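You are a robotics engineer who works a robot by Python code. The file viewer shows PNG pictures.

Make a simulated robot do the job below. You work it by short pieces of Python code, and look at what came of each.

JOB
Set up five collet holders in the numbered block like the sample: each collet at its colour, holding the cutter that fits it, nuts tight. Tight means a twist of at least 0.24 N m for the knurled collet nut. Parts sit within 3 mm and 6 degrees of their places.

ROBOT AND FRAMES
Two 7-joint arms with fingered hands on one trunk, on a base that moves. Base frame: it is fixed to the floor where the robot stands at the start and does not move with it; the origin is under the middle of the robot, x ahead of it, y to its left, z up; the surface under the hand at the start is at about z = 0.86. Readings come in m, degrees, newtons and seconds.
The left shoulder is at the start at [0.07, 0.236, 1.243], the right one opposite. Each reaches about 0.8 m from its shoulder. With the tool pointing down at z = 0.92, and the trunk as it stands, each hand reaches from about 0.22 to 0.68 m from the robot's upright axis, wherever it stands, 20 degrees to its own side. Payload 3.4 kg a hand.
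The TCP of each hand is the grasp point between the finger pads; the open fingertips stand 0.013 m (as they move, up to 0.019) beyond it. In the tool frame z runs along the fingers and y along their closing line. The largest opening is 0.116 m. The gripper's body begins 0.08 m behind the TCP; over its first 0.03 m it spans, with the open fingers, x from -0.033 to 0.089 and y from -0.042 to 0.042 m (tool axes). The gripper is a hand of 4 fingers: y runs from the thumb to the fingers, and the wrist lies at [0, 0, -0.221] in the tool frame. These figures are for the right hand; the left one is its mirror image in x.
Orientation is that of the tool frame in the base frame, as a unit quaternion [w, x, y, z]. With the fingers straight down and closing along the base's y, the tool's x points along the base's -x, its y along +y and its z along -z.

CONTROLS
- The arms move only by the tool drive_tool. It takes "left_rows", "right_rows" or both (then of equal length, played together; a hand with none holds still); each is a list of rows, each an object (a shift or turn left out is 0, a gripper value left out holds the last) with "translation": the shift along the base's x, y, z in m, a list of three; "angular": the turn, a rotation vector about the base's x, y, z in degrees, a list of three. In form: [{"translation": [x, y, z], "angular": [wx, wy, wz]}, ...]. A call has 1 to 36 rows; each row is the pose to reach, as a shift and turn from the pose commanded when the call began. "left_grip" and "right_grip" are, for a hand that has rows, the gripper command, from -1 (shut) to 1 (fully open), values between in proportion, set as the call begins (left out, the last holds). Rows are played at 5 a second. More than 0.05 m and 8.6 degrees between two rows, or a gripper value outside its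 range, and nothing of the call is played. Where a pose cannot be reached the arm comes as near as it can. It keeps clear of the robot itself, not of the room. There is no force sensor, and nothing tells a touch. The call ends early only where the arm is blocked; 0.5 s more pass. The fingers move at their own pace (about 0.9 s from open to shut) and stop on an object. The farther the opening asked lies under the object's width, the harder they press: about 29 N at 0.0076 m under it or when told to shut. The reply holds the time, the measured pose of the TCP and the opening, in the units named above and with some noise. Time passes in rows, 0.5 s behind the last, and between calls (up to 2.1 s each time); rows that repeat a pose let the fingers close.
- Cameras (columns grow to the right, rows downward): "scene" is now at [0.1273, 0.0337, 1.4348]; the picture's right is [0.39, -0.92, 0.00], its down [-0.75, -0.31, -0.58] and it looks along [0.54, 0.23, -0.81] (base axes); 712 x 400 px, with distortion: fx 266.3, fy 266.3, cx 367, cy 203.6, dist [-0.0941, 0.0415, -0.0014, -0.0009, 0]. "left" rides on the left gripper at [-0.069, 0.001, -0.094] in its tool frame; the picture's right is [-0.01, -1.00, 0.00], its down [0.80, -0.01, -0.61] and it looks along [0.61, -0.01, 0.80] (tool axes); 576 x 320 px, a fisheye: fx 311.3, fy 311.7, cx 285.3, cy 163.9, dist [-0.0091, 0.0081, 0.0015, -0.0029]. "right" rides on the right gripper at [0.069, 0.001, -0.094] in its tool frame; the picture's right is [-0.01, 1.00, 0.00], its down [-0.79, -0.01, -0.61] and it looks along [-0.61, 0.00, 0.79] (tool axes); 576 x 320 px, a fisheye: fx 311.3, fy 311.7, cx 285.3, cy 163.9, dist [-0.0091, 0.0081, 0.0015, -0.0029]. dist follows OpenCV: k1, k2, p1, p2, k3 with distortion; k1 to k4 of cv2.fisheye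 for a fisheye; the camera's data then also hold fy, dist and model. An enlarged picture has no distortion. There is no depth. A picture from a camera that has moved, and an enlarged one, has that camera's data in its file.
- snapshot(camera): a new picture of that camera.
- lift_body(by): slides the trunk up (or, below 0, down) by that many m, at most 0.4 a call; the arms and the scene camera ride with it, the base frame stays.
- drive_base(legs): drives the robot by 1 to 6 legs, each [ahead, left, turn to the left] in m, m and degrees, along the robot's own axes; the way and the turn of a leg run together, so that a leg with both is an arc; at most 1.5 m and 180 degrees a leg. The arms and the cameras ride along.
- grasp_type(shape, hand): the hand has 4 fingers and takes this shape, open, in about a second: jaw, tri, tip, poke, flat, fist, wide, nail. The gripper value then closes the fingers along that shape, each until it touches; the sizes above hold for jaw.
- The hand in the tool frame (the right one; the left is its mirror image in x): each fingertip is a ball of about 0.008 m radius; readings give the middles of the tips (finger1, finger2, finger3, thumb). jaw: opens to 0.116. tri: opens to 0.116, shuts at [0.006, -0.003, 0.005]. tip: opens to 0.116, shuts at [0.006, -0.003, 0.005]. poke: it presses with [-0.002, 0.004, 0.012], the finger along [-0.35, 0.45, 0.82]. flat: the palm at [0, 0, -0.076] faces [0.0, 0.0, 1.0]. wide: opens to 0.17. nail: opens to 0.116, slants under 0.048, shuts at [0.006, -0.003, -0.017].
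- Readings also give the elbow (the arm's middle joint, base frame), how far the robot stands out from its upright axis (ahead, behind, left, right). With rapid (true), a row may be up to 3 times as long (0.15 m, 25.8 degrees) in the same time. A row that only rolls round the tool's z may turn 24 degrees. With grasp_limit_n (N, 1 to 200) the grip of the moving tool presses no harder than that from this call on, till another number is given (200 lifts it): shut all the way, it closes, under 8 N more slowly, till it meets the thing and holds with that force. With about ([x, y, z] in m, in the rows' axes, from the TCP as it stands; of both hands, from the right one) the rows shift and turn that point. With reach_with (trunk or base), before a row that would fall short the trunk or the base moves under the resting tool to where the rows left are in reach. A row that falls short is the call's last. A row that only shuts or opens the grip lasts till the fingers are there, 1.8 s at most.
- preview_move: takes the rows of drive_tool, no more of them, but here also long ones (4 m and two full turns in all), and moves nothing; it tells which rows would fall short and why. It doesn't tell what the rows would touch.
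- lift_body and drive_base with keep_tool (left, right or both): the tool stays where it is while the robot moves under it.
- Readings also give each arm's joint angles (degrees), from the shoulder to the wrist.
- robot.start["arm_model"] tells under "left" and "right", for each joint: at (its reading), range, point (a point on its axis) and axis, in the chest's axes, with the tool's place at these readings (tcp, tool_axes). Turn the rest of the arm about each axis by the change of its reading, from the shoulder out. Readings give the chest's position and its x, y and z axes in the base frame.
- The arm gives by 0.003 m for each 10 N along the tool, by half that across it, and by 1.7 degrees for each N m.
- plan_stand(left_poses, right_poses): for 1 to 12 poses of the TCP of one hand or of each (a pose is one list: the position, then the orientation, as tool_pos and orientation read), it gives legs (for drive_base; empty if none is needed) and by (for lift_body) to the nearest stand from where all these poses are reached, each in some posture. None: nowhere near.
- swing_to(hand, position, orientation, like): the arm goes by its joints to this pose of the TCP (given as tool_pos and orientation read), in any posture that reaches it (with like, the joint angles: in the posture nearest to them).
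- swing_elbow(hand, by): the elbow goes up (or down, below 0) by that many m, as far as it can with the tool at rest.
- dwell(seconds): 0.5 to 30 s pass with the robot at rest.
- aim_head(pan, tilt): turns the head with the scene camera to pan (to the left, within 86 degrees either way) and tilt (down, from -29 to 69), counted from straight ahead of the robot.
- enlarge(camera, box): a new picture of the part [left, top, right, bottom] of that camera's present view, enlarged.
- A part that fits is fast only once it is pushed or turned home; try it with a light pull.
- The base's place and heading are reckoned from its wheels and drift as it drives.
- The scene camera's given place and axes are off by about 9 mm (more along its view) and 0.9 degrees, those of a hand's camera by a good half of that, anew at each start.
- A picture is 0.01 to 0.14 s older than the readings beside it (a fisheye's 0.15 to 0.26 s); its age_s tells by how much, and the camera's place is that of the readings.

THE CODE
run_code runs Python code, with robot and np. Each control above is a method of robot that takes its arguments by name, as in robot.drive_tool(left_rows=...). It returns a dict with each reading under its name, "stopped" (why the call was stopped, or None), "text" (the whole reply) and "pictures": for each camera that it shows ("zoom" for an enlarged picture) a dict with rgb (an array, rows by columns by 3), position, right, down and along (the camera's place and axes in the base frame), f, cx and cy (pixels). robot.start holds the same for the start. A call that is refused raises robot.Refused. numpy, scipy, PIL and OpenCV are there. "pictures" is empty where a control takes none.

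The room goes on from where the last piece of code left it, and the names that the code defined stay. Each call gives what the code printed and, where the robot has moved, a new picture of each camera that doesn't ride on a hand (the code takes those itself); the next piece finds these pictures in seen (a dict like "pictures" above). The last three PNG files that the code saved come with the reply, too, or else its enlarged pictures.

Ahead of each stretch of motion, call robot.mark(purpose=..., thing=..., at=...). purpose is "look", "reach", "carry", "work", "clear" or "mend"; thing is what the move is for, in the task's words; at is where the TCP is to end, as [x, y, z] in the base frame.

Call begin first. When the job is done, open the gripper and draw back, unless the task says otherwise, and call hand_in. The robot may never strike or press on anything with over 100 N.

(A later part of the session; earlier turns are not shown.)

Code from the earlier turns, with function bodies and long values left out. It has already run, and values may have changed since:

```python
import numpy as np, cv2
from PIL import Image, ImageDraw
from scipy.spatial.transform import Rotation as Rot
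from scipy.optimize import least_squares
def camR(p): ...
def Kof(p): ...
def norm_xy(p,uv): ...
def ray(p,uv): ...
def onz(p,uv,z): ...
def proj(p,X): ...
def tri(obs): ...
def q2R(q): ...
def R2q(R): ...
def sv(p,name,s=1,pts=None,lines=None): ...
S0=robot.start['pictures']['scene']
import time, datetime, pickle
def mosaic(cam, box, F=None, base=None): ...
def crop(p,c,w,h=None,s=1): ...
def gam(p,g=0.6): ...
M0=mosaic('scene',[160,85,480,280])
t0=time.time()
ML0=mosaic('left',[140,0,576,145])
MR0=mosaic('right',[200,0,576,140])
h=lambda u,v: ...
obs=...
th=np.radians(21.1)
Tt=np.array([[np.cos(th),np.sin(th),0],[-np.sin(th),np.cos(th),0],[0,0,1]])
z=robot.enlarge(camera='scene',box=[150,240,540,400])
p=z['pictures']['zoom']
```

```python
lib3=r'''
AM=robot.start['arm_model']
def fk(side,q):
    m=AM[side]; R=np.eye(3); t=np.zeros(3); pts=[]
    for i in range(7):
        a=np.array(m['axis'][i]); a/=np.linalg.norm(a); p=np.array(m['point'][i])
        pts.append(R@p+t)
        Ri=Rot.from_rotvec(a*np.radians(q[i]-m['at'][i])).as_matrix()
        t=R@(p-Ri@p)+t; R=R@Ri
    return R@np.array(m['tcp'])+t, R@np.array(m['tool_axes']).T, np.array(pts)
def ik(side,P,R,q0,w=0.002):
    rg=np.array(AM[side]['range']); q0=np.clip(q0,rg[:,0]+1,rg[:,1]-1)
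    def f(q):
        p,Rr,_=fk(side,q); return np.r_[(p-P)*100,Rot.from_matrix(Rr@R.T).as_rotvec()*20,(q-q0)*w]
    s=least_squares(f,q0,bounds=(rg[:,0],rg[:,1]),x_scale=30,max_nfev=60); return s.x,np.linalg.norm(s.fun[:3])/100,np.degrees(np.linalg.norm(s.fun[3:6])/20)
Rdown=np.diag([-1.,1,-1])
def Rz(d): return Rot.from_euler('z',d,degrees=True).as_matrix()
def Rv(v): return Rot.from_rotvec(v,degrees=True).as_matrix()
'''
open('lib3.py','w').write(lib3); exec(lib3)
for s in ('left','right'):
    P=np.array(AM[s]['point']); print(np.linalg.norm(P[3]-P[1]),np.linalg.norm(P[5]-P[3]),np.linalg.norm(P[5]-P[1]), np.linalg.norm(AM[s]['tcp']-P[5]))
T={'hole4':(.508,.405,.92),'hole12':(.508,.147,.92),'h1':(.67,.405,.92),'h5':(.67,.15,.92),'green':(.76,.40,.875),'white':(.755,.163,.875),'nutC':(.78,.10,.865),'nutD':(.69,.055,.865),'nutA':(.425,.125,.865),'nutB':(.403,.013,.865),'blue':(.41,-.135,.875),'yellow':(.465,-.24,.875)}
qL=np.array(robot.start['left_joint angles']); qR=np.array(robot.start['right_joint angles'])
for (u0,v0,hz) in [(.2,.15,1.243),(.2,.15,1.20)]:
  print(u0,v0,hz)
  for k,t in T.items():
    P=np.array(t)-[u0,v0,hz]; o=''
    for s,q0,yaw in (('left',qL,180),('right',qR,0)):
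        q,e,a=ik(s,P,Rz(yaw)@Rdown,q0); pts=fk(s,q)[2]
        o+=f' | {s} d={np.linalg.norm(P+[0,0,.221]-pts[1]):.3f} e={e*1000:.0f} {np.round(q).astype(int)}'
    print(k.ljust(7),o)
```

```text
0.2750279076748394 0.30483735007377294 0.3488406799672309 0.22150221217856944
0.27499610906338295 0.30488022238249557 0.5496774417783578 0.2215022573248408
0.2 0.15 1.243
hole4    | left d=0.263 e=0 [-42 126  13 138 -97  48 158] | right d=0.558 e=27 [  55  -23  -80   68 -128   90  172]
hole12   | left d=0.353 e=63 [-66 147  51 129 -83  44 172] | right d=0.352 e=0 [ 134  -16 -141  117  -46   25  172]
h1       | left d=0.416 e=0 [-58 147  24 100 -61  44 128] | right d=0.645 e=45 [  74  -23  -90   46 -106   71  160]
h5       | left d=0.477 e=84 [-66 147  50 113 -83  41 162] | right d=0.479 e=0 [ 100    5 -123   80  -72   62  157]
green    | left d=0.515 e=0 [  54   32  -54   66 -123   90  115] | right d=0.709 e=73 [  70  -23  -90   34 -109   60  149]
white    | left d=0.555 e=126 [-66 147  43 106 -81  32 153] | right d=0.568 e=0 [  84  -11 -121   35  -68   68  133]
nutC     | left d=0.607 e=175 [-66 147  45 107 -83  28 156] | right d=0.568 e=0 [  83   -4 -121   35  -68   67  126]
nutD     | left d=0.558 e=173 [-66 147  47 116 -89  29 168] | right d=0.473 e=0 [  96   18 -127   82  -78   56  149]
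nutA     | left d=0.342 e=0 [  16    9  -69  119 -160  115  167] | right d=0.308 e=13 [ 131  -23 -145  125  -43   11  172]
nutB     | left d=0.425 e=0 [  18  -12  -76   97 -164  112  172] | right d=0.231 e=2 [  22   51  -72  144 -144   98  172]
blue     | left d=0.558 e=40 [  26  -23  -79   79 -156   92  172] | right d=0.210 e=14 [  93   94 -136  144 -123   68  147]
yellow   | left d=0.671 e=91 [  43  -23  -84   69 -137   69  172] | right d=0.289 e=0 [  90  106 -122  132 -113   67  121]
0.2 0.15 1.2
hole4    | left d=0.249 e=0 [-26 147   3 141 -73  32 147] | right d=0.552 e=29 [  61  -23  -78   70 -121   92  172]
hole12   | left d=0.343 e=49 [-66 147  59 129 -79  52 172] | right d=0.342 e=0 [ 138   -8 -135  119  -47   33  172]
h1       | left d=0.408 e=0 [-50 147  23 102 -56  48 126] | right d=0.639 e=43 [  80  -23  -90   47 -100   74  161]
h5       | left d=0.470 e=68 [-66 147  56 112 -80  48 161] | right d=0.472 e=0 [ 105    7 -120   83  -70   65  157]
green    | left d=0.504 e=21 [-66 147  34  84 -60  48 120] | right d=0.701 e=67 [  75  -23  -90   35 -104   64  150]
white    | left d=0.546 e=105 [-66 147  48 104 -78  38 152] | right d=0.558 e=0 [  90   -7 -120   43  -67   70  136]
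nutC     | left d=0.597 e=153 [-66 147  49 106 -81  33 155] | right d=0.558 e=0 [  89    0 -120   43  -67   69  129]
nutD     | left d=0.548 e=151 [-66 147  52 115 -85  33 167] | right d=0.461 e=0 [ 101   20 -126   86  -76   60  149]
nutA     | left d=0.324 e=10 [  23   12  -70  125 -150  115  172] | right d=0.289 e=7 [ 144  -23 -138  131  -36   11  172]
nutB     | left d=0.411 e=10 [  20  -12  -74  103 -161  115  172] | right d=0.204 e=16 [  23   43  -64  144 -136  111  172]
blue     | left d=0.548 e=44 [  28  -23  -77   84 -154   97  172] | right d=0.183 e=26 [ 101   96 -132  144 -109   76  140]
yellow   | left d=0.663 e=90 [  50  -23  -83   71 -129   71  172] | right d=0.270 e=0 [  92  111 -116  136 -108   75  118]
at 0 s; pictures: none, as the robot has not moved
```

```python
# poster corners
for uv in [(370,44),(367,171)]:
    d=Tt@ray(S0,uv); o=Tt@S0['position']; print('poster',o+d*((0.003-o[1])/d[1]) if abs(d[1])>1e-3 else None, o+d*((0.75-o[0])/d[0]), o+d*((0.72-o[0])/d[0]))
print(onz(M0,(580,437),.85)@Tt.T,onz(M0,(1460,455),.85)@Tt.T)
P0=np.array(robot.start['left_tool_pos']); R0l=q2R(robot.start['left_orientation'])
def rows_for(Ps,Rs,P0,R0):
    return [{'translation':[float(x) for x in P-P0],'angular':[float(x) for x in Rot.from_matrix(R@R0.T).as_rotvec(degrees=True)]} for P,R in zip(Ps,Rs)]
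T.update({'red':(.41,-.205,.875),'nutE':(.62,.045,.865)})
for st in [(.14,.005)]:
  for k,t in T.items():
    P=Tt.T@(np.array(t)-[st[0],st[1],0])
    az={'blue':80,'red':80,'yellow':80,'nutB':90,'nutA':90}.get(k,130)
    R=Rz(az+21.1)@Rdown
    r=robot.preview_move(left_rows=rows_for([P+[0,0,.12],P],[R,R],P0,R0l))
    print(k,P,r['text'][:400])
```

```text
poster [1.1161 0.003  1.0234] [ 0.75   -0.0035  1.1763] [ 0.72   -0.004   1.1888]
poster [0.7491 0.003  0.7643] [0.75   0.003  0.7633] [0.72   0.0022 0.7959]
[0.8102 0.4711 0.85  ] [0.81   0.0135 0.85  ]
hole4 [0.1993 0.5057 0.92  ] every row is in reach
left fingertips at the last pose, as now bent (base frame): [[0.149, 0.456, 0.916], [0.182, 0.438, 0.916], [0.246, 0.554, 0.915], [0.213, 0.572, 0.915]]
hole12 [0.2922 0.265  0.92  ] left hand would fall short: row 1, 2 (row 1: joint 4 at its end (1 is at the shoulder); short by 0.029 m and 20.0 degrees; another posture of the arm reaches the last pose; with reach_with the robot looks for a place from which the rows are in reach)
left fingertips at the last pose, as now bent (base frame): [[0.242, 0.216, 0.916], [0.275, 0.197, 0.916], [0.339, 0.313, 0.915], [0.306, 0.331, 0.91
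h1 [0.3505 0.564  0.92  ] every row is in reach
left fingertips at the last pose, as now bent (base frame): [[0.3, 0.515, 0.916], [0.334, 0.496, 0.916], [0.397, 0.612, 0.915], [0.364, 0.63, 0.915]]
h5 [0.4423 0.3261 0.92  ] every row is in reach
left fingertips at the last pose, as now bent (base frame): [[0.392, 0.277, 0.916], [0.425, 0.258, 0.916], [0.489, 0.374, 0.915], [0.456, 0.392, 0.915]]
green [0.4362 0.5917 0.875 ] every row is in reach
left fingertips at the last pose, as now bent (base frame): [[0.386, 0.542, 0.871], [0.419, 0.524, 0.871], [0.483, 0.64, 0.87], [0.45, 0.658, 0.87]]
white [0.5169 0.3688 0.875 ] every row is in reach
left fingertips at the last pose, as now bent (base frame): [[0.467, 0.319, 0.871], [0.5, 0.301, 0.871], [0.564, 0.417, 0.87], [0.53, 0.435, 0.87]]
nutC [0.5629 0.319  0.865 ] every row is in reach
left fingertips at the last pose, as now bent (base frame): [[0.513, 0.27, 0.861], [0.546, 0.251, 0.861], [0.61, 0.367, 0.86], [0.576, 0.385, 0.86]]
nutD [0.4951 0.2446 0.865 ] every row is in reach
left fingertips at the last pose, as now bent (base frame): [[0.445, 0.195, 0.861], [0.478, 0.177, 0.861], [0.542, 0.292, 0.86], [0.509, 0.311, 0.86]]
nutA [0.2227 0.2146 0.865 ] left hand would fall short: row 1, 2 (row 1: joint 4 at its end (1 is at the shoulder); short by 0.164 m and 60.0 degrees; the last pose is in reach with the trunk moved by 0.05 m; with reach_with the robot looks for a place from which the rows are in reach)
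left fingertips at the last pose, as now bent (base frame): [[0.153, 0.208, 0.861], [0.166, 0.172, 0.861], [0.289, 0.22, 0.86], [0.276, 0.255
nutB [0.2425 0.1021 0.865 ] left hand would fall short: row 1, 2 (row 1: joint 4 at its end (1 is at the shoulder); short by 0.242 m and 67.0 degrees; another posture of the arm reaches the last pose; with reach_with the robot looks for a place from which the rows are in reach)
left fingertips at the last pose, as now bent (base frame): [[0.172, 0.095, 0.861], [0.186, 0.06, 0.861], [0.309, 0.107, 0.86], [0.296, 0.143, 0.86]]
blue [ 0.3023 -0.0334  0.875 ] every row is in reach
left fingertips at the last pose, as now bent (base frame): [[0.232, -0.028, 0.871], [0.239, -0.065, 0.871], [0.369, -0.04, 0.87], [0.362, -0.003, 0.87]]
yellow [ 0.3914 -0.1116  0.875 ] every row is in reach
left fingertips at the last pose, as now bent (base frame): [[0.321, -0.106, 0.871], [0.329, -0.144, 0.871], [0.458, -0.118, 0.87], [0.451, -0.081, 0.87]]
red [ 0.3275 -0.0987  0.875 ] every row is in reach
left fingertips at the last pose, as now bent (base frame): [[0.257, -0.093, 0.871], [0.265, -0.131, 0.871], [0.394, -0.105, 0.87], [0.387, -0.068, 0.87]]
nutE [0.4334 0.2101 0.865 ] every row is in reach
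left fingertips at the last pose, as now bent (base frame): [[0.383, 0.161, 0.861], [0.416, 0.142, 0.861], [0.48, 0.258, 0.86], [0.447, 0.276, 0.86]]
at 0 s; pictures: scene
```

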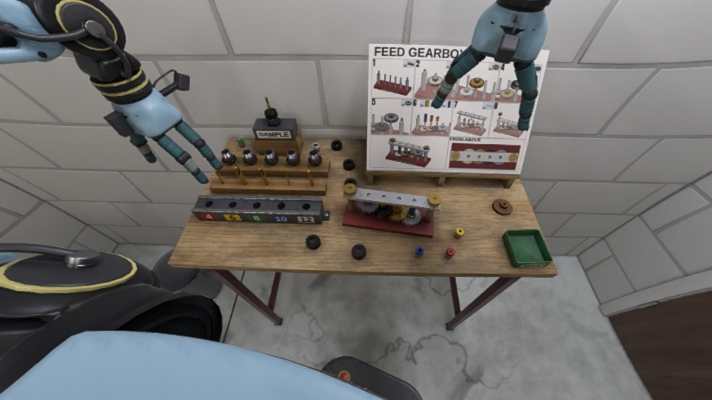

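```python
lib4=r'''
from scipy.spatial.transform import Slerp
LOG=[]
def rvec(R): return Rot.from_matrix(R).as_rotvec(degrees=True)
def path(P0,R0,wps,v=0.04,w=7.5,blend=0.03,vend=None,vstart=None):
    # wps: list of (P,R); corners rounded; eased ends. returns list of (P,R)
    Ps=[np.array(P0,float)]+[np.array(p,float) for p,_ in wps]; Rs=[R0]+[r for _,r in wps]
    dP=[];dR=[]
    L=[max(np.linalg.norm(Ps[i+1]-Ps[i]),np.linalg.norm(rvec(Rs[i+1]@Rs[i].T))*v/w,1e-6) for i in range(len(wps))]
    S=np.r_[0,np.cumsum(L)]; n=max(40,int(S[-1]/0.0005)); s=np.linspace(0,S[-1],n)
    X=np.stack([np.interp(s,S,[p[k] for p in Ps]) for k in range(3)],1)
    Q=Slerp(S,Rot.from_matrix(np.array(Rs)))(s).as_quat()
    for i in range(1,n):
        if Q[i]@Q[i-1]<0: Q[i]*=-1
    Y=np.c_[X,Q]; C=np.vstack([np.zeros(7),np.cumsum(Y,0)]); k=int(blend/(s[1]-s[0])); i=np.arange(n); kk=np.minimum(k,np.minimum(i,n-1-i))
    Y=(C[i+kk+1]-C[i-kk])/(2*kk+1)[:,None]
    X=Y[:,:3]; RR=Rot.from_quat(Y[:,3:])
    ds=np.maximum(np.linalg.norm(np.diff(X,axis=0),axis=1),np.degrees((RR[1:]*RR[:-1].inv()).magnitude())*v/w); s=np.r_[0,np.cumsum(ds)]
    ve=vend or v*0.3; vs=vstart or v*0.4; a=v*0.35
    vel=np.minimum(v,np.minimum(np.sqrt(vs**2+2*a*s),np.sqrt(ve**2+2*a*0.7*(s[-1]-s))))
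    t=np.r_[0,np.cumsum(ds/(0.5*(vel[1:]+vel[:-1])))]; N=max(1,int(np.ceil(t[-1]-1e-6)))
    out=[]
    for tt in np.linspace(0,t[-1],N+1)[1:]:
        y=np.array([np.interp(tt,t,Y[:,k]) for k in range(7)]); out.append((y[:3],Rot.from_quat(y[3:]).as_matrix()))
    return out
CMD={}
def mkrows(side,ps):
    P0,R0=CMD[side]
    return [{'translation':[float(x) for x in P-P0],'angular':[float(x) for x in rvec(R@R0.T)]} for P,R in ps]
def play(side,ps,grip=None,preview=False,quiet=False,**kw):
    global last
    if preview:
        st=max(1,int(np.ceil(len(ps)/36))); q=ps[::-1][::st][::-1]
        r=robot.preview_move(**{side+'_rows':mkrows(side,q)}); print(len(ps),'rows:',r['text'].split('\n')[0][:600]); return r
    for i in range(0,len(ps),36):
        a={side+'_rows':mkrows(side,ps[i:i+36])}; a.update(kw)
        if grip is not None and i==0: a[side+'_grip']=float(grip)
        r=robot.drive_tool(**a); CMD[side]=ps[i:i+36][-1]; last=r
        LOG.append(({k:v for k,v in r.items() if k!='pictures'},side,CMD[side]))
        if r['stopped']: print('STOPPED',r['stopped'],r['text']); break
    if not quiet: rep(side,r)
    return r
def rep(side,r):
    P=np.array(r[side+'_tool_pos']); R=q2R(r[side+'_orientation'])
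    print('t',r['t'],'pos',P,'err mm',np.round((P-CMD[side][0])*1000,1),'deg',np.round(rvec(R@CMD[side][1].T),2),'w',r[side+'_grip_width'],'q',r[side+'_joint angles'],'chest z',r['chest position'][2])
    extra=[l for l in r['text'].split('\n') if l and l.split(':')[0] not in r]
    if extra: print(extra)
def go(side,wps,grip=None,preview=False,v=0.04,w=7.5,blend=0.03,vend=None,vstart=None,**kw):
    return play(side,path(*CMD[side],wps,v=v,w=w,blend=blend,vend=vend,vstart=vstart),grip,preview,**kw)
'''
open('lib4.py','w').write(lib4); exec(lib4)
CMD['left']=(np.array(robot.start['left_tool_pos']),Rdown.copy()); CMD['right']=(np.array(robot.start['right_tool_pos']),Rdown.copy())
st=np.array([.11,.015,0])
Ppark=Tt.T@(np.array([.41,-.41,1.19])-st)
Rpark=Tt.T@Rz(-9)@Rv([18,0,0])@Rz(90)@Rdown
print(Ppark,Tt@Rpark, Tt@Rpark@[-.61,0,.79])
go('right',[(Ppark,Rpark)],preview=True,v=0.045,w=8)
for k in ['hole12','nutA','nutB','red','yellow','green','nutC']:
    t=T[k]
    P=Tt.T@(np.array(t)-st)
    az={'blue':80,'red':80,'yellow':80,'nutB':90,'nutA':90}.get(k,130)
    R=Rz(az+21.1)@Rdown
    r=robot.preview_move(left_rows=rows_for([np.array([.36,.36,1.05]),P+[0,0,.08],P],[R,R,R],P0,R0l))
    print(k,P,r['text'].split('\n')[0])
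```

```text
[ 0.4329 -0.2885  1.19  ] [[-0.1488 -0.9877  0.0483]
 [-0.9393  0.1564  0.3052]
 [-0.309   0.     -0.9511]] [ 0.1289  0.8141 -0.5628]
15 rows: every row is in reach
hole12 [0.3238 0.2664 0.92  ] every row is in reach
nutA [0.2543 0.216  0.865 ] left hand would fall short: row 2, 3 (row 2: joint 4 at its end (1 is at the shoulder); short by 0.087 m and 0.0 degrees; another posture of the arm reaches the last pose; with reach_with the robot looks for a place from which the rows are in reach)
nutB [0.2741 0.1036 0.865 ] every row is in reach
red [ 0.3591 -0.0973  0.875 ] every row is in reach
yellow [ 0.423  -0.1101  0.875 ] every row is in reach
green [0.4678 0.5932 0.875 ] every row is in reach
nutC [0.5945 0.3205 0.865 ] every row is in reach
at 0 s; pictures: scene
```

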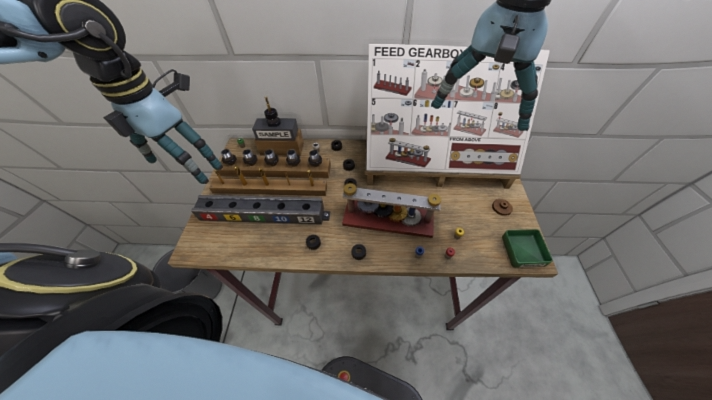

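```python
robot.mark(purpose='clear',thing='right hand, out of the way of the collet holders work',at=[float(x) for x in Ppark])
r=go('right',[(Ppark,Rpark)],v=0.045,w=8)
d=Tt.T@st
robot.mark(purpose='reach',thing='collet holders and numbered block',at=[float(x) for x in CMD['left'][0]+d])
r=robot.drive_base(legs=[[float(d[0]),float(d[1]),0]]); print(r['text']); last=r
```

```text
t 3.9 pos [ 0.4321 -0.2884  1.1876] err mm [-0.8  0.1 -2.4] deg [ 0.17 -0.11  0.12] w 0.116 q [117.0, 68.4, -95.1, 97.9, -59.7, 101.5, 23.3] chest z 1.2418
t: 6.0
left_tool_pos: [0.4081, 0.5304, 1.1069]
left_orientation: [-0.002, -0.001, 1.0, -0.001]
left_grip_width: 0.1158
left_shape: jaw
left_fingertips: [[-0.0198, 0.0665, 0.0045], [0.0191, 0.0668, 0.0053], [0.0188, -0.0659, 0.0052], [-0.0185, -0.0655, 0.0048]]
left_joint angles: [38.2, 122.1, -38.9, 117.2, -66.2, 82.3, -84.8]
left_elbow: [0.1031, 0.5298, 1.3608]
right_tool_pos: [0.5302, -0.2348, 1.1883]
right_orientation: [-0.098, 0.769, -0.619, -0.123]
right_grip_width: 0.116
right_shape: jaw
right_fingertips: [[0.0181, 0.0654, 0.0054], [-0.0189, 0.0659, 0.0055], [-0.0192, -0.0657, 0.0053], [0.0185, -0.066, 0.0047]]
right_joint angles: [116.9, 68.1, -95.1, 97.5, -59.7, 101.8, 23.3]
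right_elbow: [0.2847, -0.4199, 1.2988]
trunk travel left (down, up): [-0.749, 0.191]
robot x, y, heading: [0.1017, 0.0507, 0.0]
stands out: [0.512, 0.263, 0.552, 0.543]
chest position: [0.0983, 0.0542, 1.2423]
chest axes: [[1.0, 0.0013, -0.002], [-0.0013, 1.0, -0.0004], [0.002, 0.0004, 1.0]]
head pan, tilt: [22.8, 54.1]
at 6 s; pictures: scene
```

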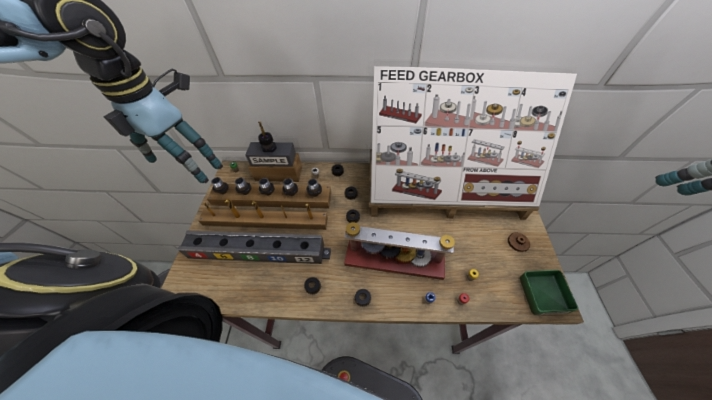

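```python
robot.mark(purpose='reach',thing='collet holder',at=[0.408,0.53,1.107])
r=robot.grasp_type(shape='tri',hand='left'); print(r['text']); last=r
M1=mosaic('scene',[160,105,490,320]); print(M1['position'],M1['rgb'].shape); sv(M1,'m1.png',0.8)
a=robot.snapshot(camera='left')['pictures']['left']; b=robot.snapshot(camera='right')['pictures']['right']
print(a['position'],b['position'])
sv(np.vstack([a['rgb'],b['rgb']]),'a.png',1.5)
```

```text
t: 6.9
left_tool_pos: [0.4068, 0.5316, 1.108]
left_orientation: [-0.002, -0.001, 1.0, -0.001]
left_grip_width: 0.1158
left_shape: tri
left_fingertips: [[-0.0198, 0.0665, 0.0045], [0.0191, 0.0668, 0.0053], [0.0188, -0.0659, 0.0052], [-0.0185, -0.0655, 0.0048]]
left_joint angles: [38.3, 122.2, -39.0, 117.2, -66.1, 82.3, -84.8]
left_elbow: [0.1011, 0.5311, 1.3592]
right_tool_pos: [0.5282, -0.2337, 1.1891]
right_orientation: [-0.097, 0.77, -0.619, -0.122]
right_grip_width: 0.116
right_shape: jaw
right_fingertips: [[0.0181, 0.0654, 0.0054], [-0.0189, 0.0659, 0.0055], [-0.0192, -0.0657, 0.0053], [0.0185, -0.066, 0.0047]]
right_joint angles: [117.0, 68.2, -95.1, 97.6, -59.7, 101.8, 23.4]
right_elbow: [0.2846, -0.426, 1.2987]
trunk travel left (down, up): [-0.749, 0.191]
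robot x, y, heading: [0.1018, 0.0507, 0.0]
stands out: [0.511, 0.263, 0.552, 0.543]
chest position: [0.0979, 0.0541, 1.2424]
chest axes: [[1.0, 0.0013, -0.0016], [-0.0013, 1.0, -0.0003], [0.0016, 0.0003, 1.0]]
head pan, tilt: [22.8, 54.1]
[0.2228 0.0854 1.4343] (1551, 2377, 3)
[0.475  0.5314 1.2022] [ 0.5491 -0.3282  1.2561]
at 7 s; pictures: scene, m1.png, a.png
```

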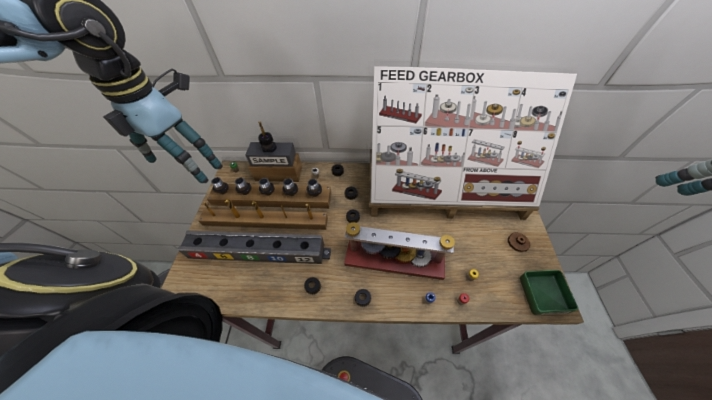

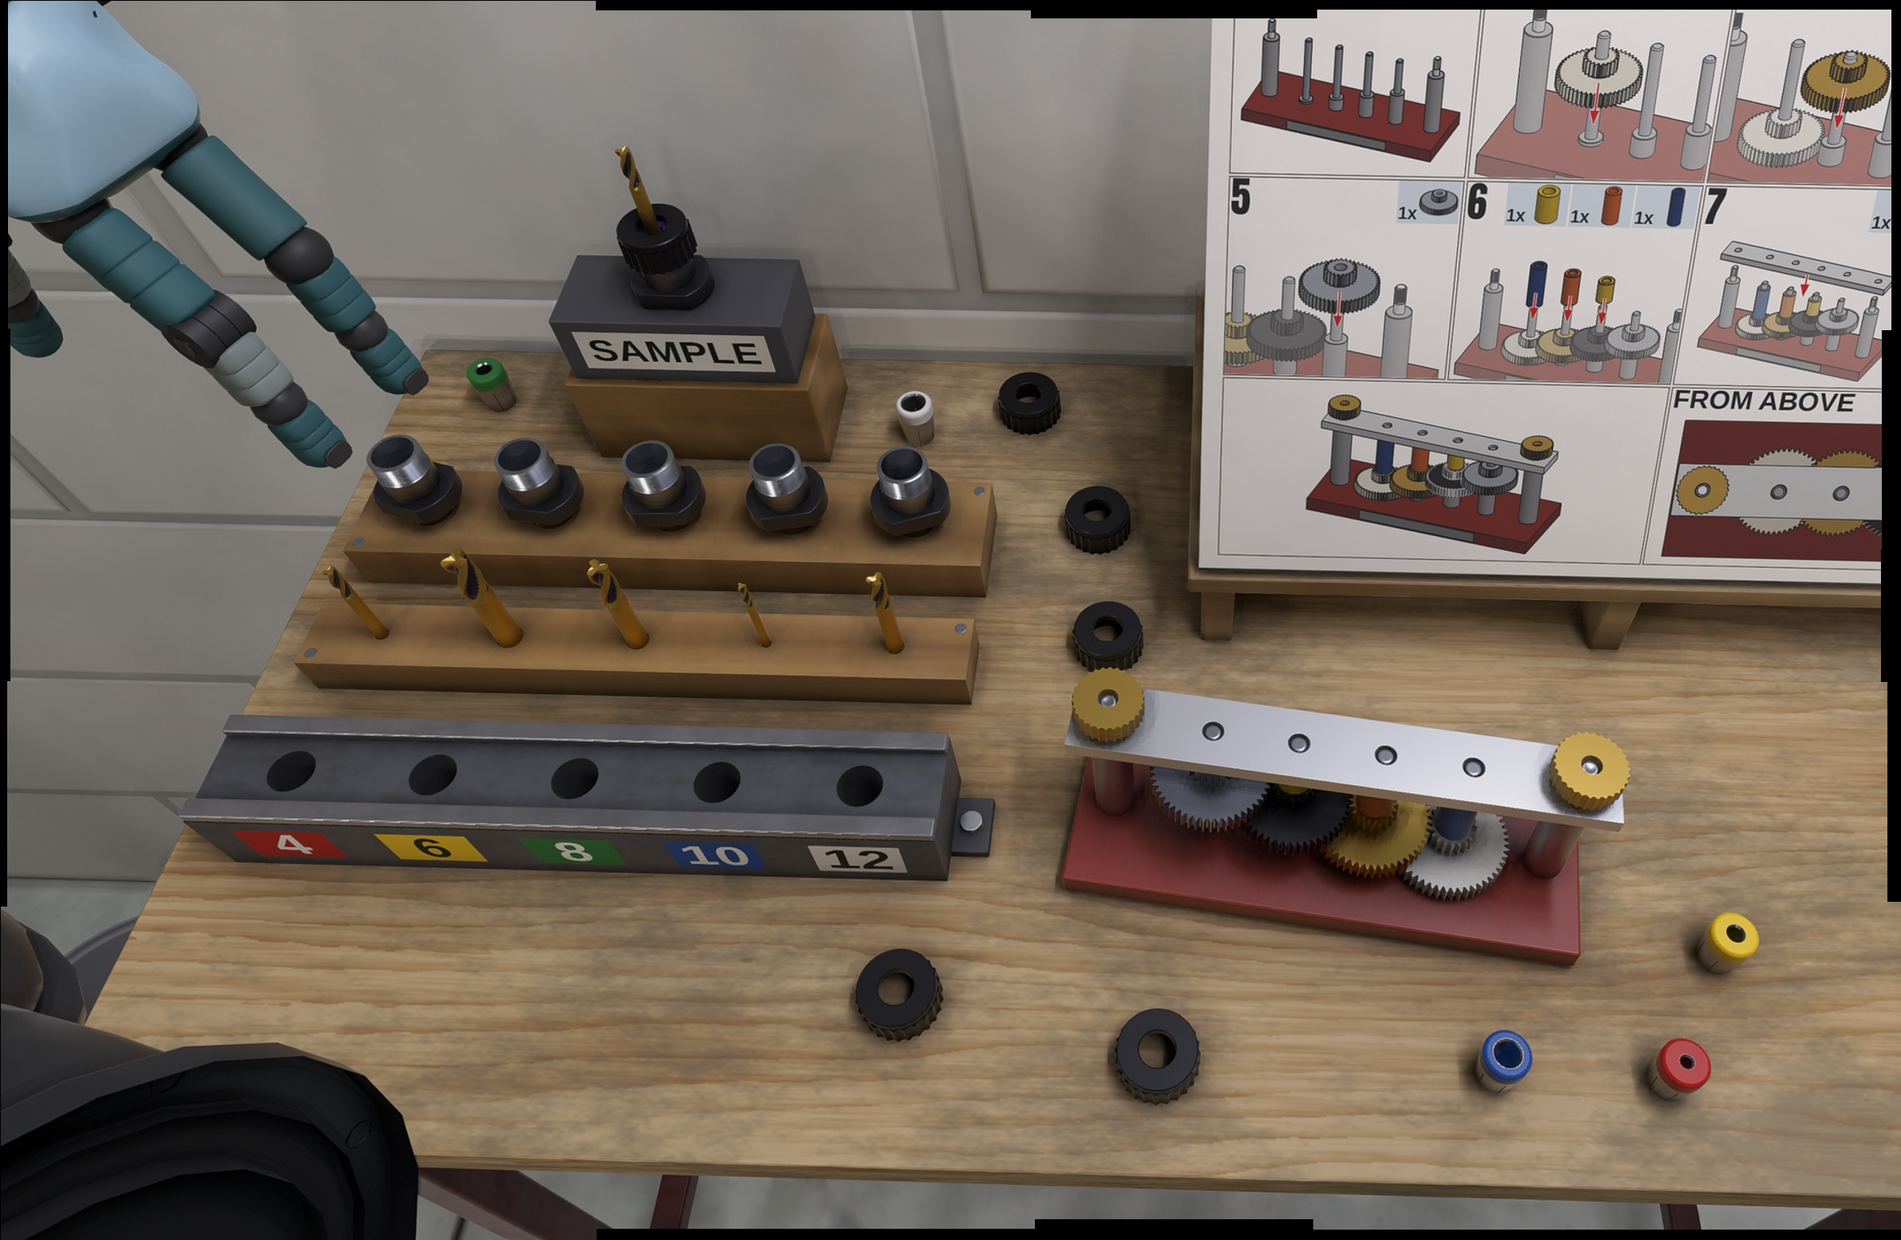

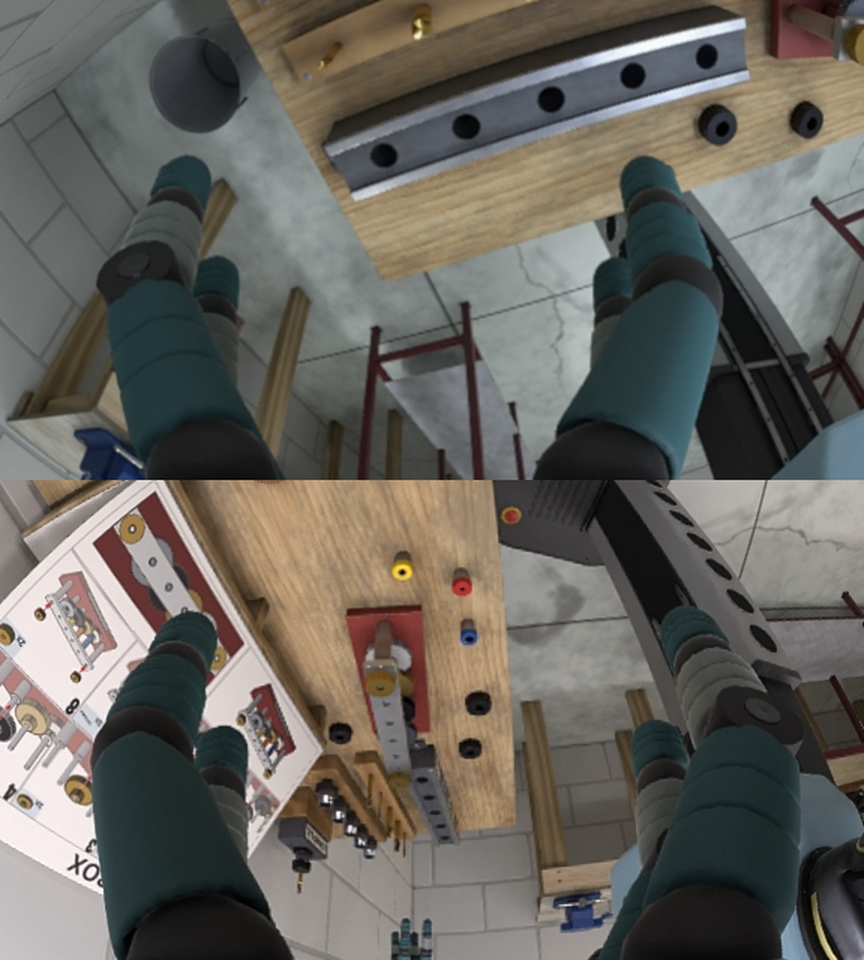

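```python
for i in range(3):
    r=robot.snapshot(camera='left'); p=r['pictures']['left']; print(r.keys() if i==0 else '',r['text'],p['position'],p['right'],p['along'],p['age_s'])
t0=time.time()
ML1=mosaic('left',[170,0,576,140]); MR1=mosaic('right',[170,20,360,280]); print(time.time()-t0)
sv(ML1,'ml1.png',0.5); sv(MR1,'mr1.png',0.8)
```

```text
dict_keys(['stopped', 'text', 'taken', 'pictures']) taken [0.475  0.5314 1.2022] [ 0.0112 -0.9999  0.0013] [-0.6081 -0.0078 -0.7938] 0.189
 taken [0.475  0.5314 1.2022] [ 0.0112 -0.9999  0.0013] [-0.6081 -0.0078 -0.7938] 0.189
 taken [0.475  0.5314 1.2022] [ 0.0112 -0.9999  0.0013] [-0.6081 -0.0078 -0.7938] 0.189
71.1897120475769
at 7 s; pictures: ml1.png, mr1.png
```

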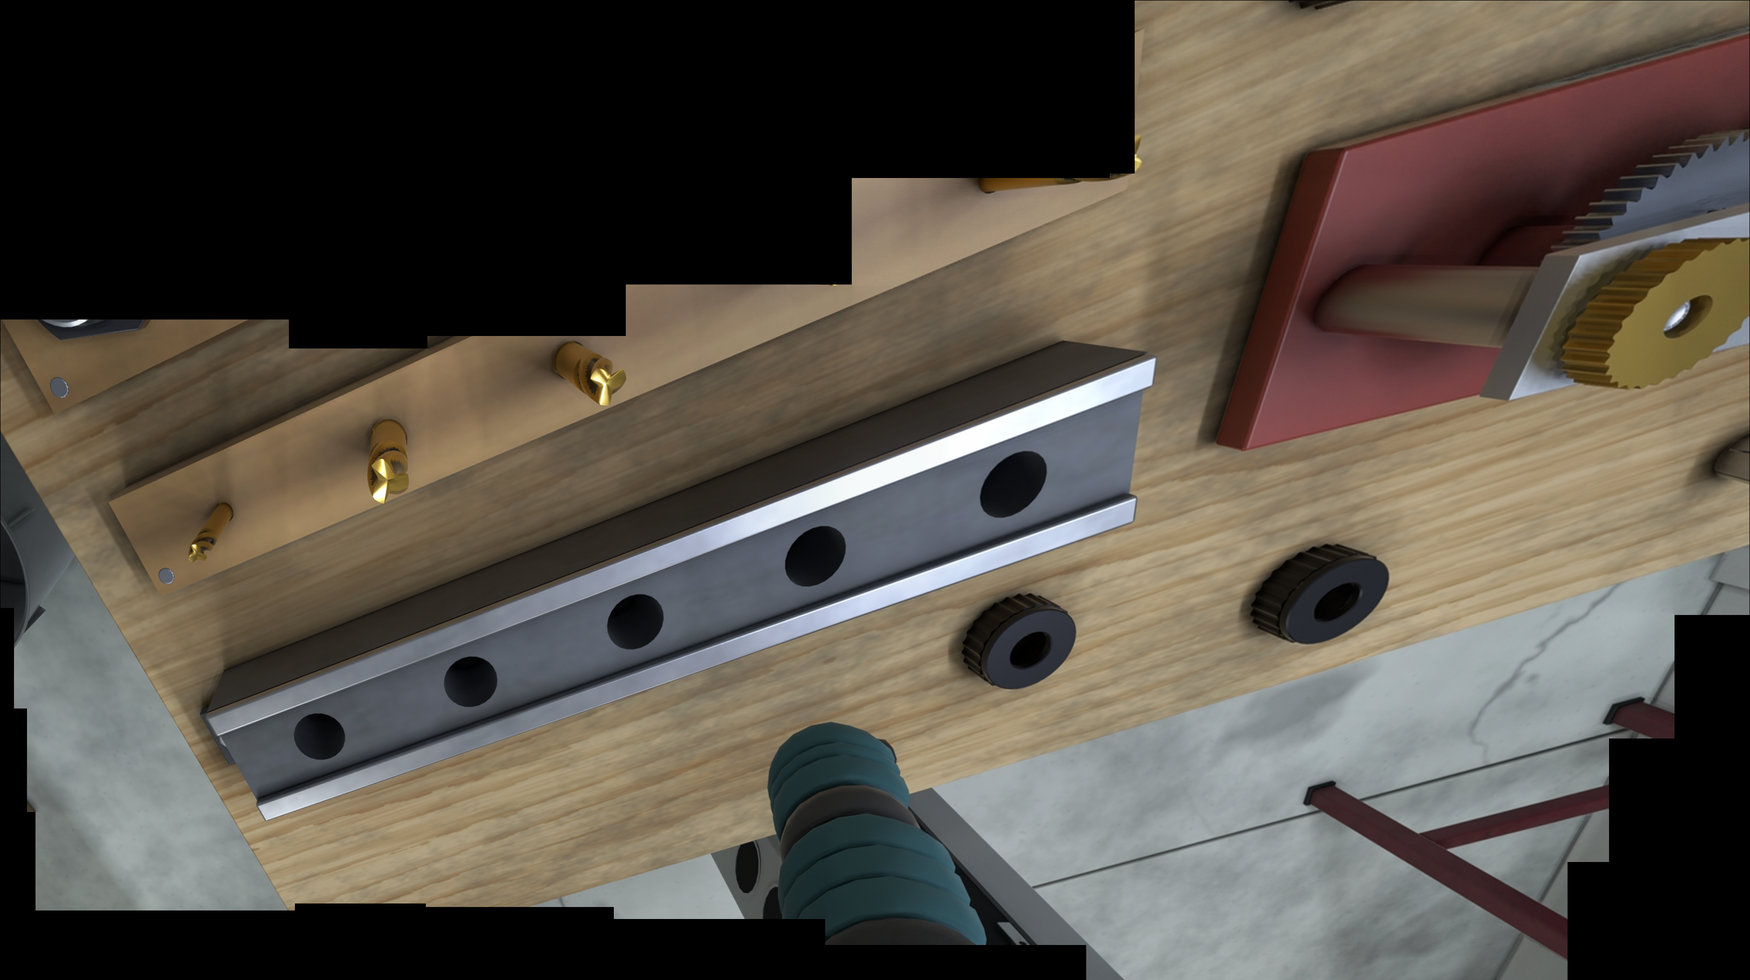

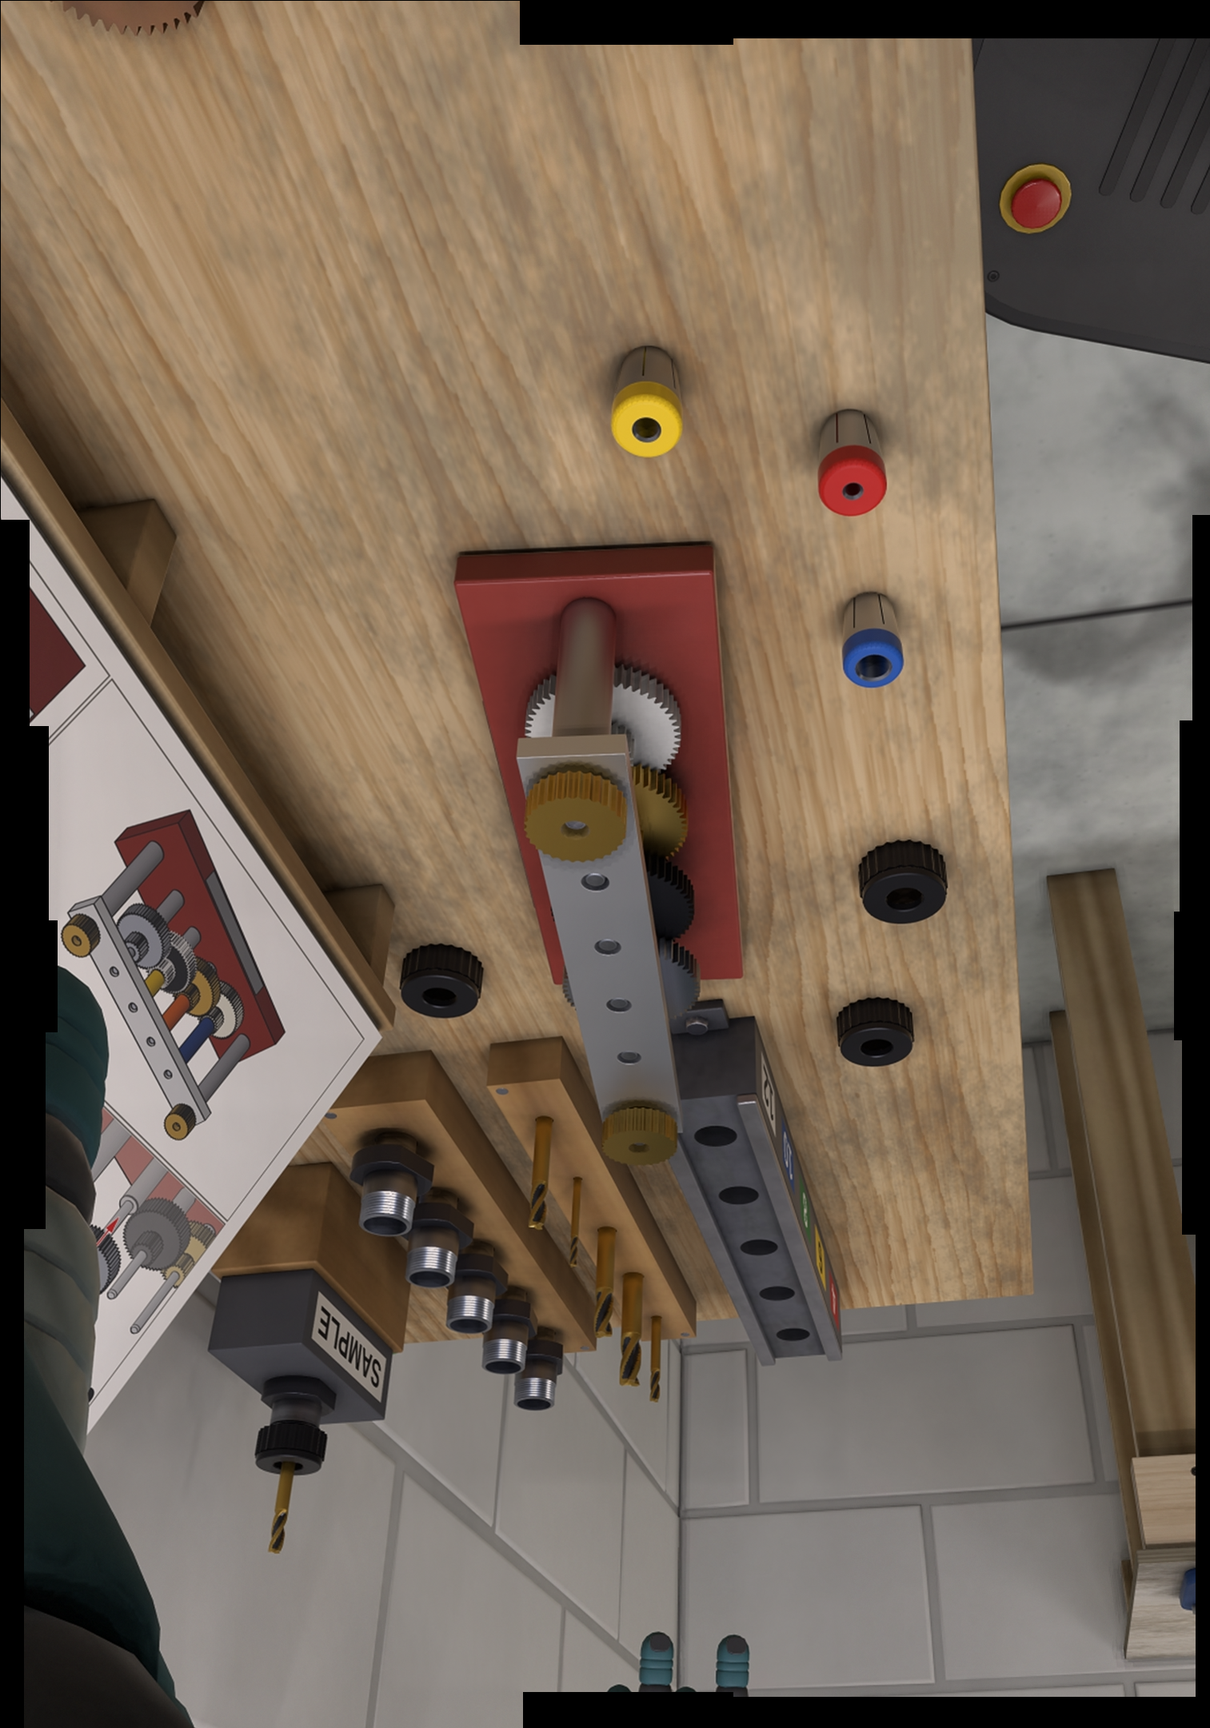

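```python
def sc(d,s): return {k:((np.array(v)+.5)/s-.5) for k,v in d.items()}
OB={}
OB['M1']=sc(dict(hole4=(291,771),hole6=(432,775),hole8=(574,778),hole10=(716,782),hole12=(859,786),nutA=(896,987),nutB=(1157,1049),blue=(1508,1053),red=(1687,1061),yellow=(1736,934),white=(914,402),green=(484,368),nutC=(1028,392),nutD=(1096,510),nutE=(1107,627),h1=(392,452),h2=(518,454),h3=(646,456),h4=(773,459),h5=(901,462),scr1=(961,628),scr2=(979,491),scr3=(310,652),scr4=(358,542),gb1=(1213,731),gb2=(1299,743),gb3=(1386,755),gb4=(1474,767)),0.8)
OB['ML1']=sc(dict(hole4=(319,736),hole6=(470,681),hole8=(635,621),hole10=(815,556),hole12=(1013,484),nutA=(1030,650),nutB=(1338,602),scr3=(166,575),scr4=(59,387)),0.5)
OB['MR1']=sc(dict(yellow=(647,429),red=(853,489),blue=(872,666),nutB=(904,897),nutA=(876,1047),nutE=(439,996),gb4=(594,881),gb3=(607,946),gb2=(618,1004),gb1=(629,1057),hole12=(715,1135),hole10=(738,1195),hole8=(758,1247),hole6=(776,1293),hole4=(792,1334),scr1=(502,1091),scr2=(330,1115),scr3=(684,1334),tabFL=(1033,1293)),0.8)
OB['M0']=sc(dict(hole4=(444,867),hole6=(605,871),hole8=(766,875),hole10=(927,879),hole12=(1088,883),nutA=(1131,1098),nutB=(1424,1161),tabFL=(155,1262),yellow=(2076,1041),red=(2016,1170),blue=(1816,1161),white=(1150,488),green=(651,451),nutC=(1282,480),nutD=(1360,603),h5=(1135,539),h4=(990,534),h3=(844,531),h2=(698,527),h1=(552,524),scr1=(1203,727),scr2=(1225,581),scr3=(460,752),gb1=(1487,806),gb2=(1583,818),gb3=(1681,831),gb4=(1779,843)),1)
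OB['ML0']=sc(dict(hole4=(267,456),hole6=(441,376),nutA=(1120,358),nutB=(1487,290),tabFL=(327,802)),0.5)
OB['MR0']=sc(dict(hole12=(1185,124),yellow=(171,429),white=(1101,695),h5=(1174,578),h4=(1355,516),h3=(1548,452),scr1=(1028,439),scr2=(1018,620),gb1=(789,345),gb2=(684,376),gb3=(582,406),gb4=(485,434),nutE=(846,516)),0.5)
PIC=dict(M0=M0,ML0=ML0,MR0=MR0,M1=M1,ML1=ML1,MR1=MR1)
CAM=dict(M0='scene',ML0='left',MR0='right',M1='scene',ML1='left',MR1='right')
def withpose(p,pos,R):
    q=dict(p); q['position']=np.array(pos); q['right'],q['down'],q['along']=R[:,0],R[:,1],R[:,2]; return q
def corr(p,c):   # correction in the camera's own frame
    R=camR(p); return withpose(p,p['position']+R@c[:3],R@Rot.from_rotvec(c[3:]).as_matrix())
def wcorr(p,c,about=np.array([0,0,0.])):
    Q=Rot.from_rotvec(c[3:]).as_matrix(); return withpose(p,Q@(p['position']-about)+about+c[:3],Q@camR(p))
names=sorted({k for o in OB.values() for k in o}); X0=np.array([tri([(PIC[n],OB[n][k]) for n in OB if k in OB[n]])[0] for k in names])
pn=list(PIC)
def unpack(x): return dict(scene=x[0:6],left=x[6:12],right=x[12:18]),x[18:24],x[24:24+6*len(pn)].reshape(-1,6),x[24+6*len(pn):].reshape(-1,3)
def cams(x):
    mc,b0,pp,X=unpack(x); out={}
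    for i,n in enumerate(pn):
        p=corr(corr(PIC[n],mc[CAM[n]]),pp[i])
        out[n]=wcorr(p,b0) if n.endswith('0') else p
    return out
def res(x):
    mc,b0,pp,X=unpack(x); cs=cams(x); r=[]
    for n in pn:
        ks=list(OB[n]); r.append((proj(cs[n],X[[names.index(k) for k in ks]])-np.array([OB[n][k] for k in ks])).ravel()/1.0)
    r+= [mc['scene']/np.r_[.005,.005,.008,[.009]*3],mc['left']/np.r_[[.003]*3,[.005]*3],mc['right']/np.r_[[.003]*3,[.005]*3],b0/np.r_[.005,.005,.0002,.0003,.0003,.005],(pp/np.r_[[.0005]*3,[.001]*3]).ravel()]
    hz=X[[names.index('hole%d'%i) for i in (4,6,8,10,12)],2]; r.append((hz-hz.mean())/.0002)
    for g in (['nutA','nutB','nutC','nutD','nutE'],['red','blue','yellow','white','green'],['h1','h2','h3','h4','h5'],['scr1','scr3'],['scr2','scr4']):
        hz=X[[names.index(k) for k in g],2]; r.append((hz-hz.mean())/.0003)
    return np.concatenate(r)
x0=np.r_[np.zeros(24+6*len(pn)),X0.ravel()]
s=least_squares(res,x0,x_scale=0.001,loss='soft_l1',f_scale=2); mc,b0,pp,X=unpack(s.x); CS=cams(s.x)
print(s.cost,{k:(v[:3]*1000,np.degrees(v[3:])) for k,v in mc.items()},b0); print(np.c_[pp[:,:3]*1000,np.degrees(pp[:,3:])])
PT=dict(zip(names,X))
for k in names: print(k.ljust(7),PT[k],Tt@PT[k],[ (n,round(float(np.linalg.norm(proj(CS[n],PT[k])-OB[n][k])),1)) for n in pn if k in OB[n]])
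```

```text
42.00514347186332 {'scene': (array([ 3.6454,  1.9991, -8.476 ]), array([ 0.4542, -0.2511, -0.6207])), 'left': (array([-2.102 , -2.5383, -3.2976]), array([-0.1327,  0.2246, -0.0215])), 'right': (array([-1.2811,  0.232 ,  3.3975]), array([0.7536, 0.1879, 0.2318]))} [-0.0012 -0.0012  0.     -0.     -0.0001  0.0009]
[[-0.0525 -0.0946 -0.1087  0.0326 -0.0012 -0.022 ]
 [-0.0306  0.0416 -0.0535 -0.0068  0.036  -0.0229]
 [-0.0964  0.0511 -0.0705  0.0099 -0.0424  0.0331]
 [ 0.0867  0.1147  0.0787 -0.0269 -0.0018  0.0152]
 [-0.0242 -0.107  -0.0272  0.0016 -0.0267  0.022 ]
 [ 0.061  -0.0434  0.154   0.0084  0.0515 -0.0237]]
blue    [0.4263 0.0215 0.8777] [ 0.4055 -0.1335  0.8777] [('M0', 0.4), ('M1', 0.2), ('MR1', 0.5)]
gb1     [0.4825 0.1774 0.9425] [ 0.514  -0.0082  0.9425] [('M0', 0.0), ('MR0', 0.1), ('M1', 0.2), ('MR1', 0.1)]
gb2     [0.4917 0.1424 0.9422] [ 0.51   -0.0442  0.9422] [('M0', 0.3), ('MR0', 0.3), ('M1', 0.3), ('MR1', 0.5)]
gb3     [0.5008 0.107  0.9423] [ 0.5057 -0.0805  0.9423] [('M0', 0.3), ('MR0', 0.4), ('M1', 0.4), ('MR1', 0.4)]
gb4     [0.5098 0.072  0.9423] [ 0.5015 -0.1164  0.9423] [('M0', 0.2), ('MR0', 1.0), ('M1', 0.5), ('MR1', 1.0)]
green   [0.5693 0.6695 0.8778] [0.7722 0.4196 0.8778] [('M0', 0.7), ('M1', 0.6)]
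h1      [0.4745 0.6225 0.9253] [0.6668 0.4099 0.9253] [('M0', 0.8), ('M1', 0.7)]
h2      [0.4988 0.563  0.9253] [0.668  0.3457 0.9253] [('M0', 0.4), ('M1', 0.4)]
h3      [0.5228 0.5028 0.9254] [0.6687 0.2809 0.9254] [('M0', 0.6), ('MR0', 0.3), ('M1', 1.2)]
h4      [0.5462 0.4427 0.9255] [0.669  0.2164 0.9255] [('M0', 1.1), ('MR0', 1.0), ('M1', 2.2)]
h5      [0.5708 0.3828 0.925 ] [0.6703 0.1516 0.925 ] [('M0', 1.8), ('MR0', 1.5), ('M1', 2.4)]
hole10  [0.3957 0.3829 0.8917] [0.507  0.2148 0.8917] [('M0', 0.3), ('M1', 0.3), ('ML1', 0.0), ('MR1', 0.2)]
hole12  [0.4199 0.323  0.8918] [0.508  0.1502 0.8918] [('M0', 0.4), ('MR0', 1.0), ('M1', 0.9), ('ML1', 0.3), ('MR1', 0.8)]
hole4   [0.3233 0.5629 0.8917] [0.5042 0.4087 0.8917] [('M0', 0.5), ('ML0', 0.5), ('M1', 0.5), ('ML1', 0.6), ('MR1', 0.5)]
hole6   [0.3474 0.5028 0.8917] [0.5051 0.344  0.8917] [('M0', 0.1), ('ML0', 0.2), ('M1', 0.6), ('ML1', 0.3), ('MR1', 0.4)]
hole8   [0.3717 0.4428 0.8917] [0.5062 0.2793 0.8917] [('M0', 0.2), ('M1', 0.3), ('ML1', 0.1), ('MR1', 0.3)]
nutA    [0.3528 0.2693 0.866 ] [0.4261 0.1242 0.866 ] [('M0', 1.1), ('ML0', 0.9), ('M1', 0.6), ('ML1', 1.9), ('MR1', 0.7)]
nutB    [0.3736 0.1554 0.8659] [0.4045 0.0105 0.8659] [('M0', 0.9), ('ML0', 0.6), ('M1', 0.4), ('ML1', 0.8), ('MR1', 0.6)]
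nutC    [0.6884 0.3781 0.866 ] [0.7784 0.1049 0.866 ] [('M0', 0.4), ('M1', 0.4)]
nutD    [0.6252 0.3039 0.866 ] [0.6927 0.0584 0.866 ] [('M0', 1.6), ('M1', 1.3)]
nutE    [0.5572 0.2653 0.866 ] [0.6154 0.0469 0.866 ] [('MR0', 0.9), ('M1', 0.7), ('MR1', 0.7)]
red     [ 0.4519 -0.0465  0.8778] [ 0.4049 -0.206   0.8778] [('M0', 0.3), ('M1', 1.1), ('MR1', 0.8)]
scr1    [0.5234 0.3307 0.8736] [0.6073 0.1201 0.8736] [('M0', 1.0), ('MR0', 1.2), ('M1', 1.2), ('MR1', 0.7)]
scr2    [0.6042 0.3635 0.8773] [0.6945 0.1216 0.8773] [('M0', 1.0), ('MR0', 1.7), ('M1', 2.0), ('MR1', 0.7)]
scr3    [0.3809 0.6197 0.8736] [0.5785 0.4411 0.8736] [('M0', 0.7), ('M1', 0.4), ('ML1', 0.1), ('MR1', 0.5)]
scr4    [0.4425 0.6448 0.8772] [0.6449 0.4423 0.8772] [('M1', 0.6), ('ML1', 0.2)]
tabFL   [0.1571 0.5716 0.8481] [0.3524 0.4767 0.8481] [('M0', 0.4), ('ML0', 0.4), ('MR1', 0.5)]
white   [0.6452 0.4275 0.8779] [0.7558 0.1666 0.8779] [('M0', 0.6), ('MR0', 0.6), ('M1', 1.0)]
yellow  [ 0.5149 -0.0552  0.878 ] [ 0.4605 -0.2369  0.878 ] [('M0', 0.4), ('MR0', 1.3), ('M1', 0.7), ('MR1', 1.0)]
at 7 s; pictures: none, as the robot has not moved
```

```python
TH=21.93; Tt=Rz(-TH)
lib5=r'''
def rect(p,O,ex,ey,w,h,res=0.0001,grid=0.005,g=0.7):
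    # picture of the plane through O spanned by ex (right) and ey (up)
    nx,ny=int(w/res),int(h/res); a=(np.arange(nx)-nx/2)*res; b=(ny/2-np.arange(ny))*res
    X=np.asarray(O)+a[None,:,None]*np.asarray(ex)+b[:,None,None]*np.asarray(ey)
    uv=proj(p,X.reshape(-1,3)).reshape(ny,nx,2).astype(np.float32)
    im=cv2.remap(p['rgb'],uv[...,0],uv[...,1],cv2.INTER_CUBIC); im=(255*(im/255.)**g).astype(np.uint8)
    if grid:
        for k in range(-40,41):
            for j in range(-40,41):
                x=int(round(nx/2+k*grid/res)); y=int(round(ny/2-j*grid/res))
                if 0<=x<nx and 0<=y<ny: cv2.circle(im,(x,y),3 if k==0 and j==0 else 1,(255,0,255) if (k and j) else (0,255,255),-1)
    return im
def top(p,O,w=0.05,**k): return rect(p,O,-Tt[1],Tt[0],w,w,**k)
def side(p,O,w=0.05,h=0.08,**k):
    d=np.asarray(O)-p['position']; ex=np.cross(d,[0,0,1.]); ex/=np.linalg.norm(ex); return rect(p,O,ex,np.array([0,0,1.]),w,h,**k)
def circ(C,r,n=(0,0,1.),N=72,a0=0,a1=360):
    n=np.array(n,float); n/=np.linalg.norm(n); e1=np.cross([0,1.,0],n); e1/=np.linalg.norm(e1); e2=np.cross(n,e1)
    a=np.radians(np.linspace(a0,a1,N+1)); return np.asarray(C)+r*(np.cos(a)[:,None]*e1+np.sin(a)[:,None]*e2)
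def tile(ims,name,cols=None):
    cols=cols or len(ims); h=max(i.shape[0] for i in ims); w=max(i.shape[1] for i in ims); rows=(len(ims)+cols-1)//cols
    out=np.zeros((rows*h,cols*w,3),np.uint8)
    for k,i in enumerate(ims): out[k//cols*h:k//cols*h+i.shape[0],k%cols*w:k%cols*w+i.shape[1]]=i
    Image.fromarray(out).save(name)
Z=np.array([0,0,1.])
'''
open('lib5.py','w').write(lib5); exec(lib5)
tile([top(CS['ML1'],PT['hole8'],0.06,res=.00015),top(CS['M1'],PT['nutB'],0.06,res=.00015),top(CS['M1'],PT['h5'],0.06,res=.00015),top(CS['MR1'],PT['red'],0.06,res=.00015),top(CS['M1'],PT['hole12'],0.06,res=.00015),top(CS['ML0'],PT['nutA'],0.06,res=.00015),top(CS['MR0'],PT['h5'],0.06,res=.00015),top(CS['M1'],PT['blue'],0.06,res=.00015)],'a.png',4)
tile([side(CS['MR1'],PT['h5']-Z*.02,0.05,.08,res=.000125),side(CS['M0'],PT['h5']-Z*.02,0.05,.08,res=.000125),side(CS['MR1'],PT['blue']-Z*.015,0.05,.08,res=.000125),side(CS['MR1'],PT['nutA']-Z*.01,0.05,.08,res=.000125)],'b.png')
```

```text
at 7 s; pictures: a.png, b.png
```

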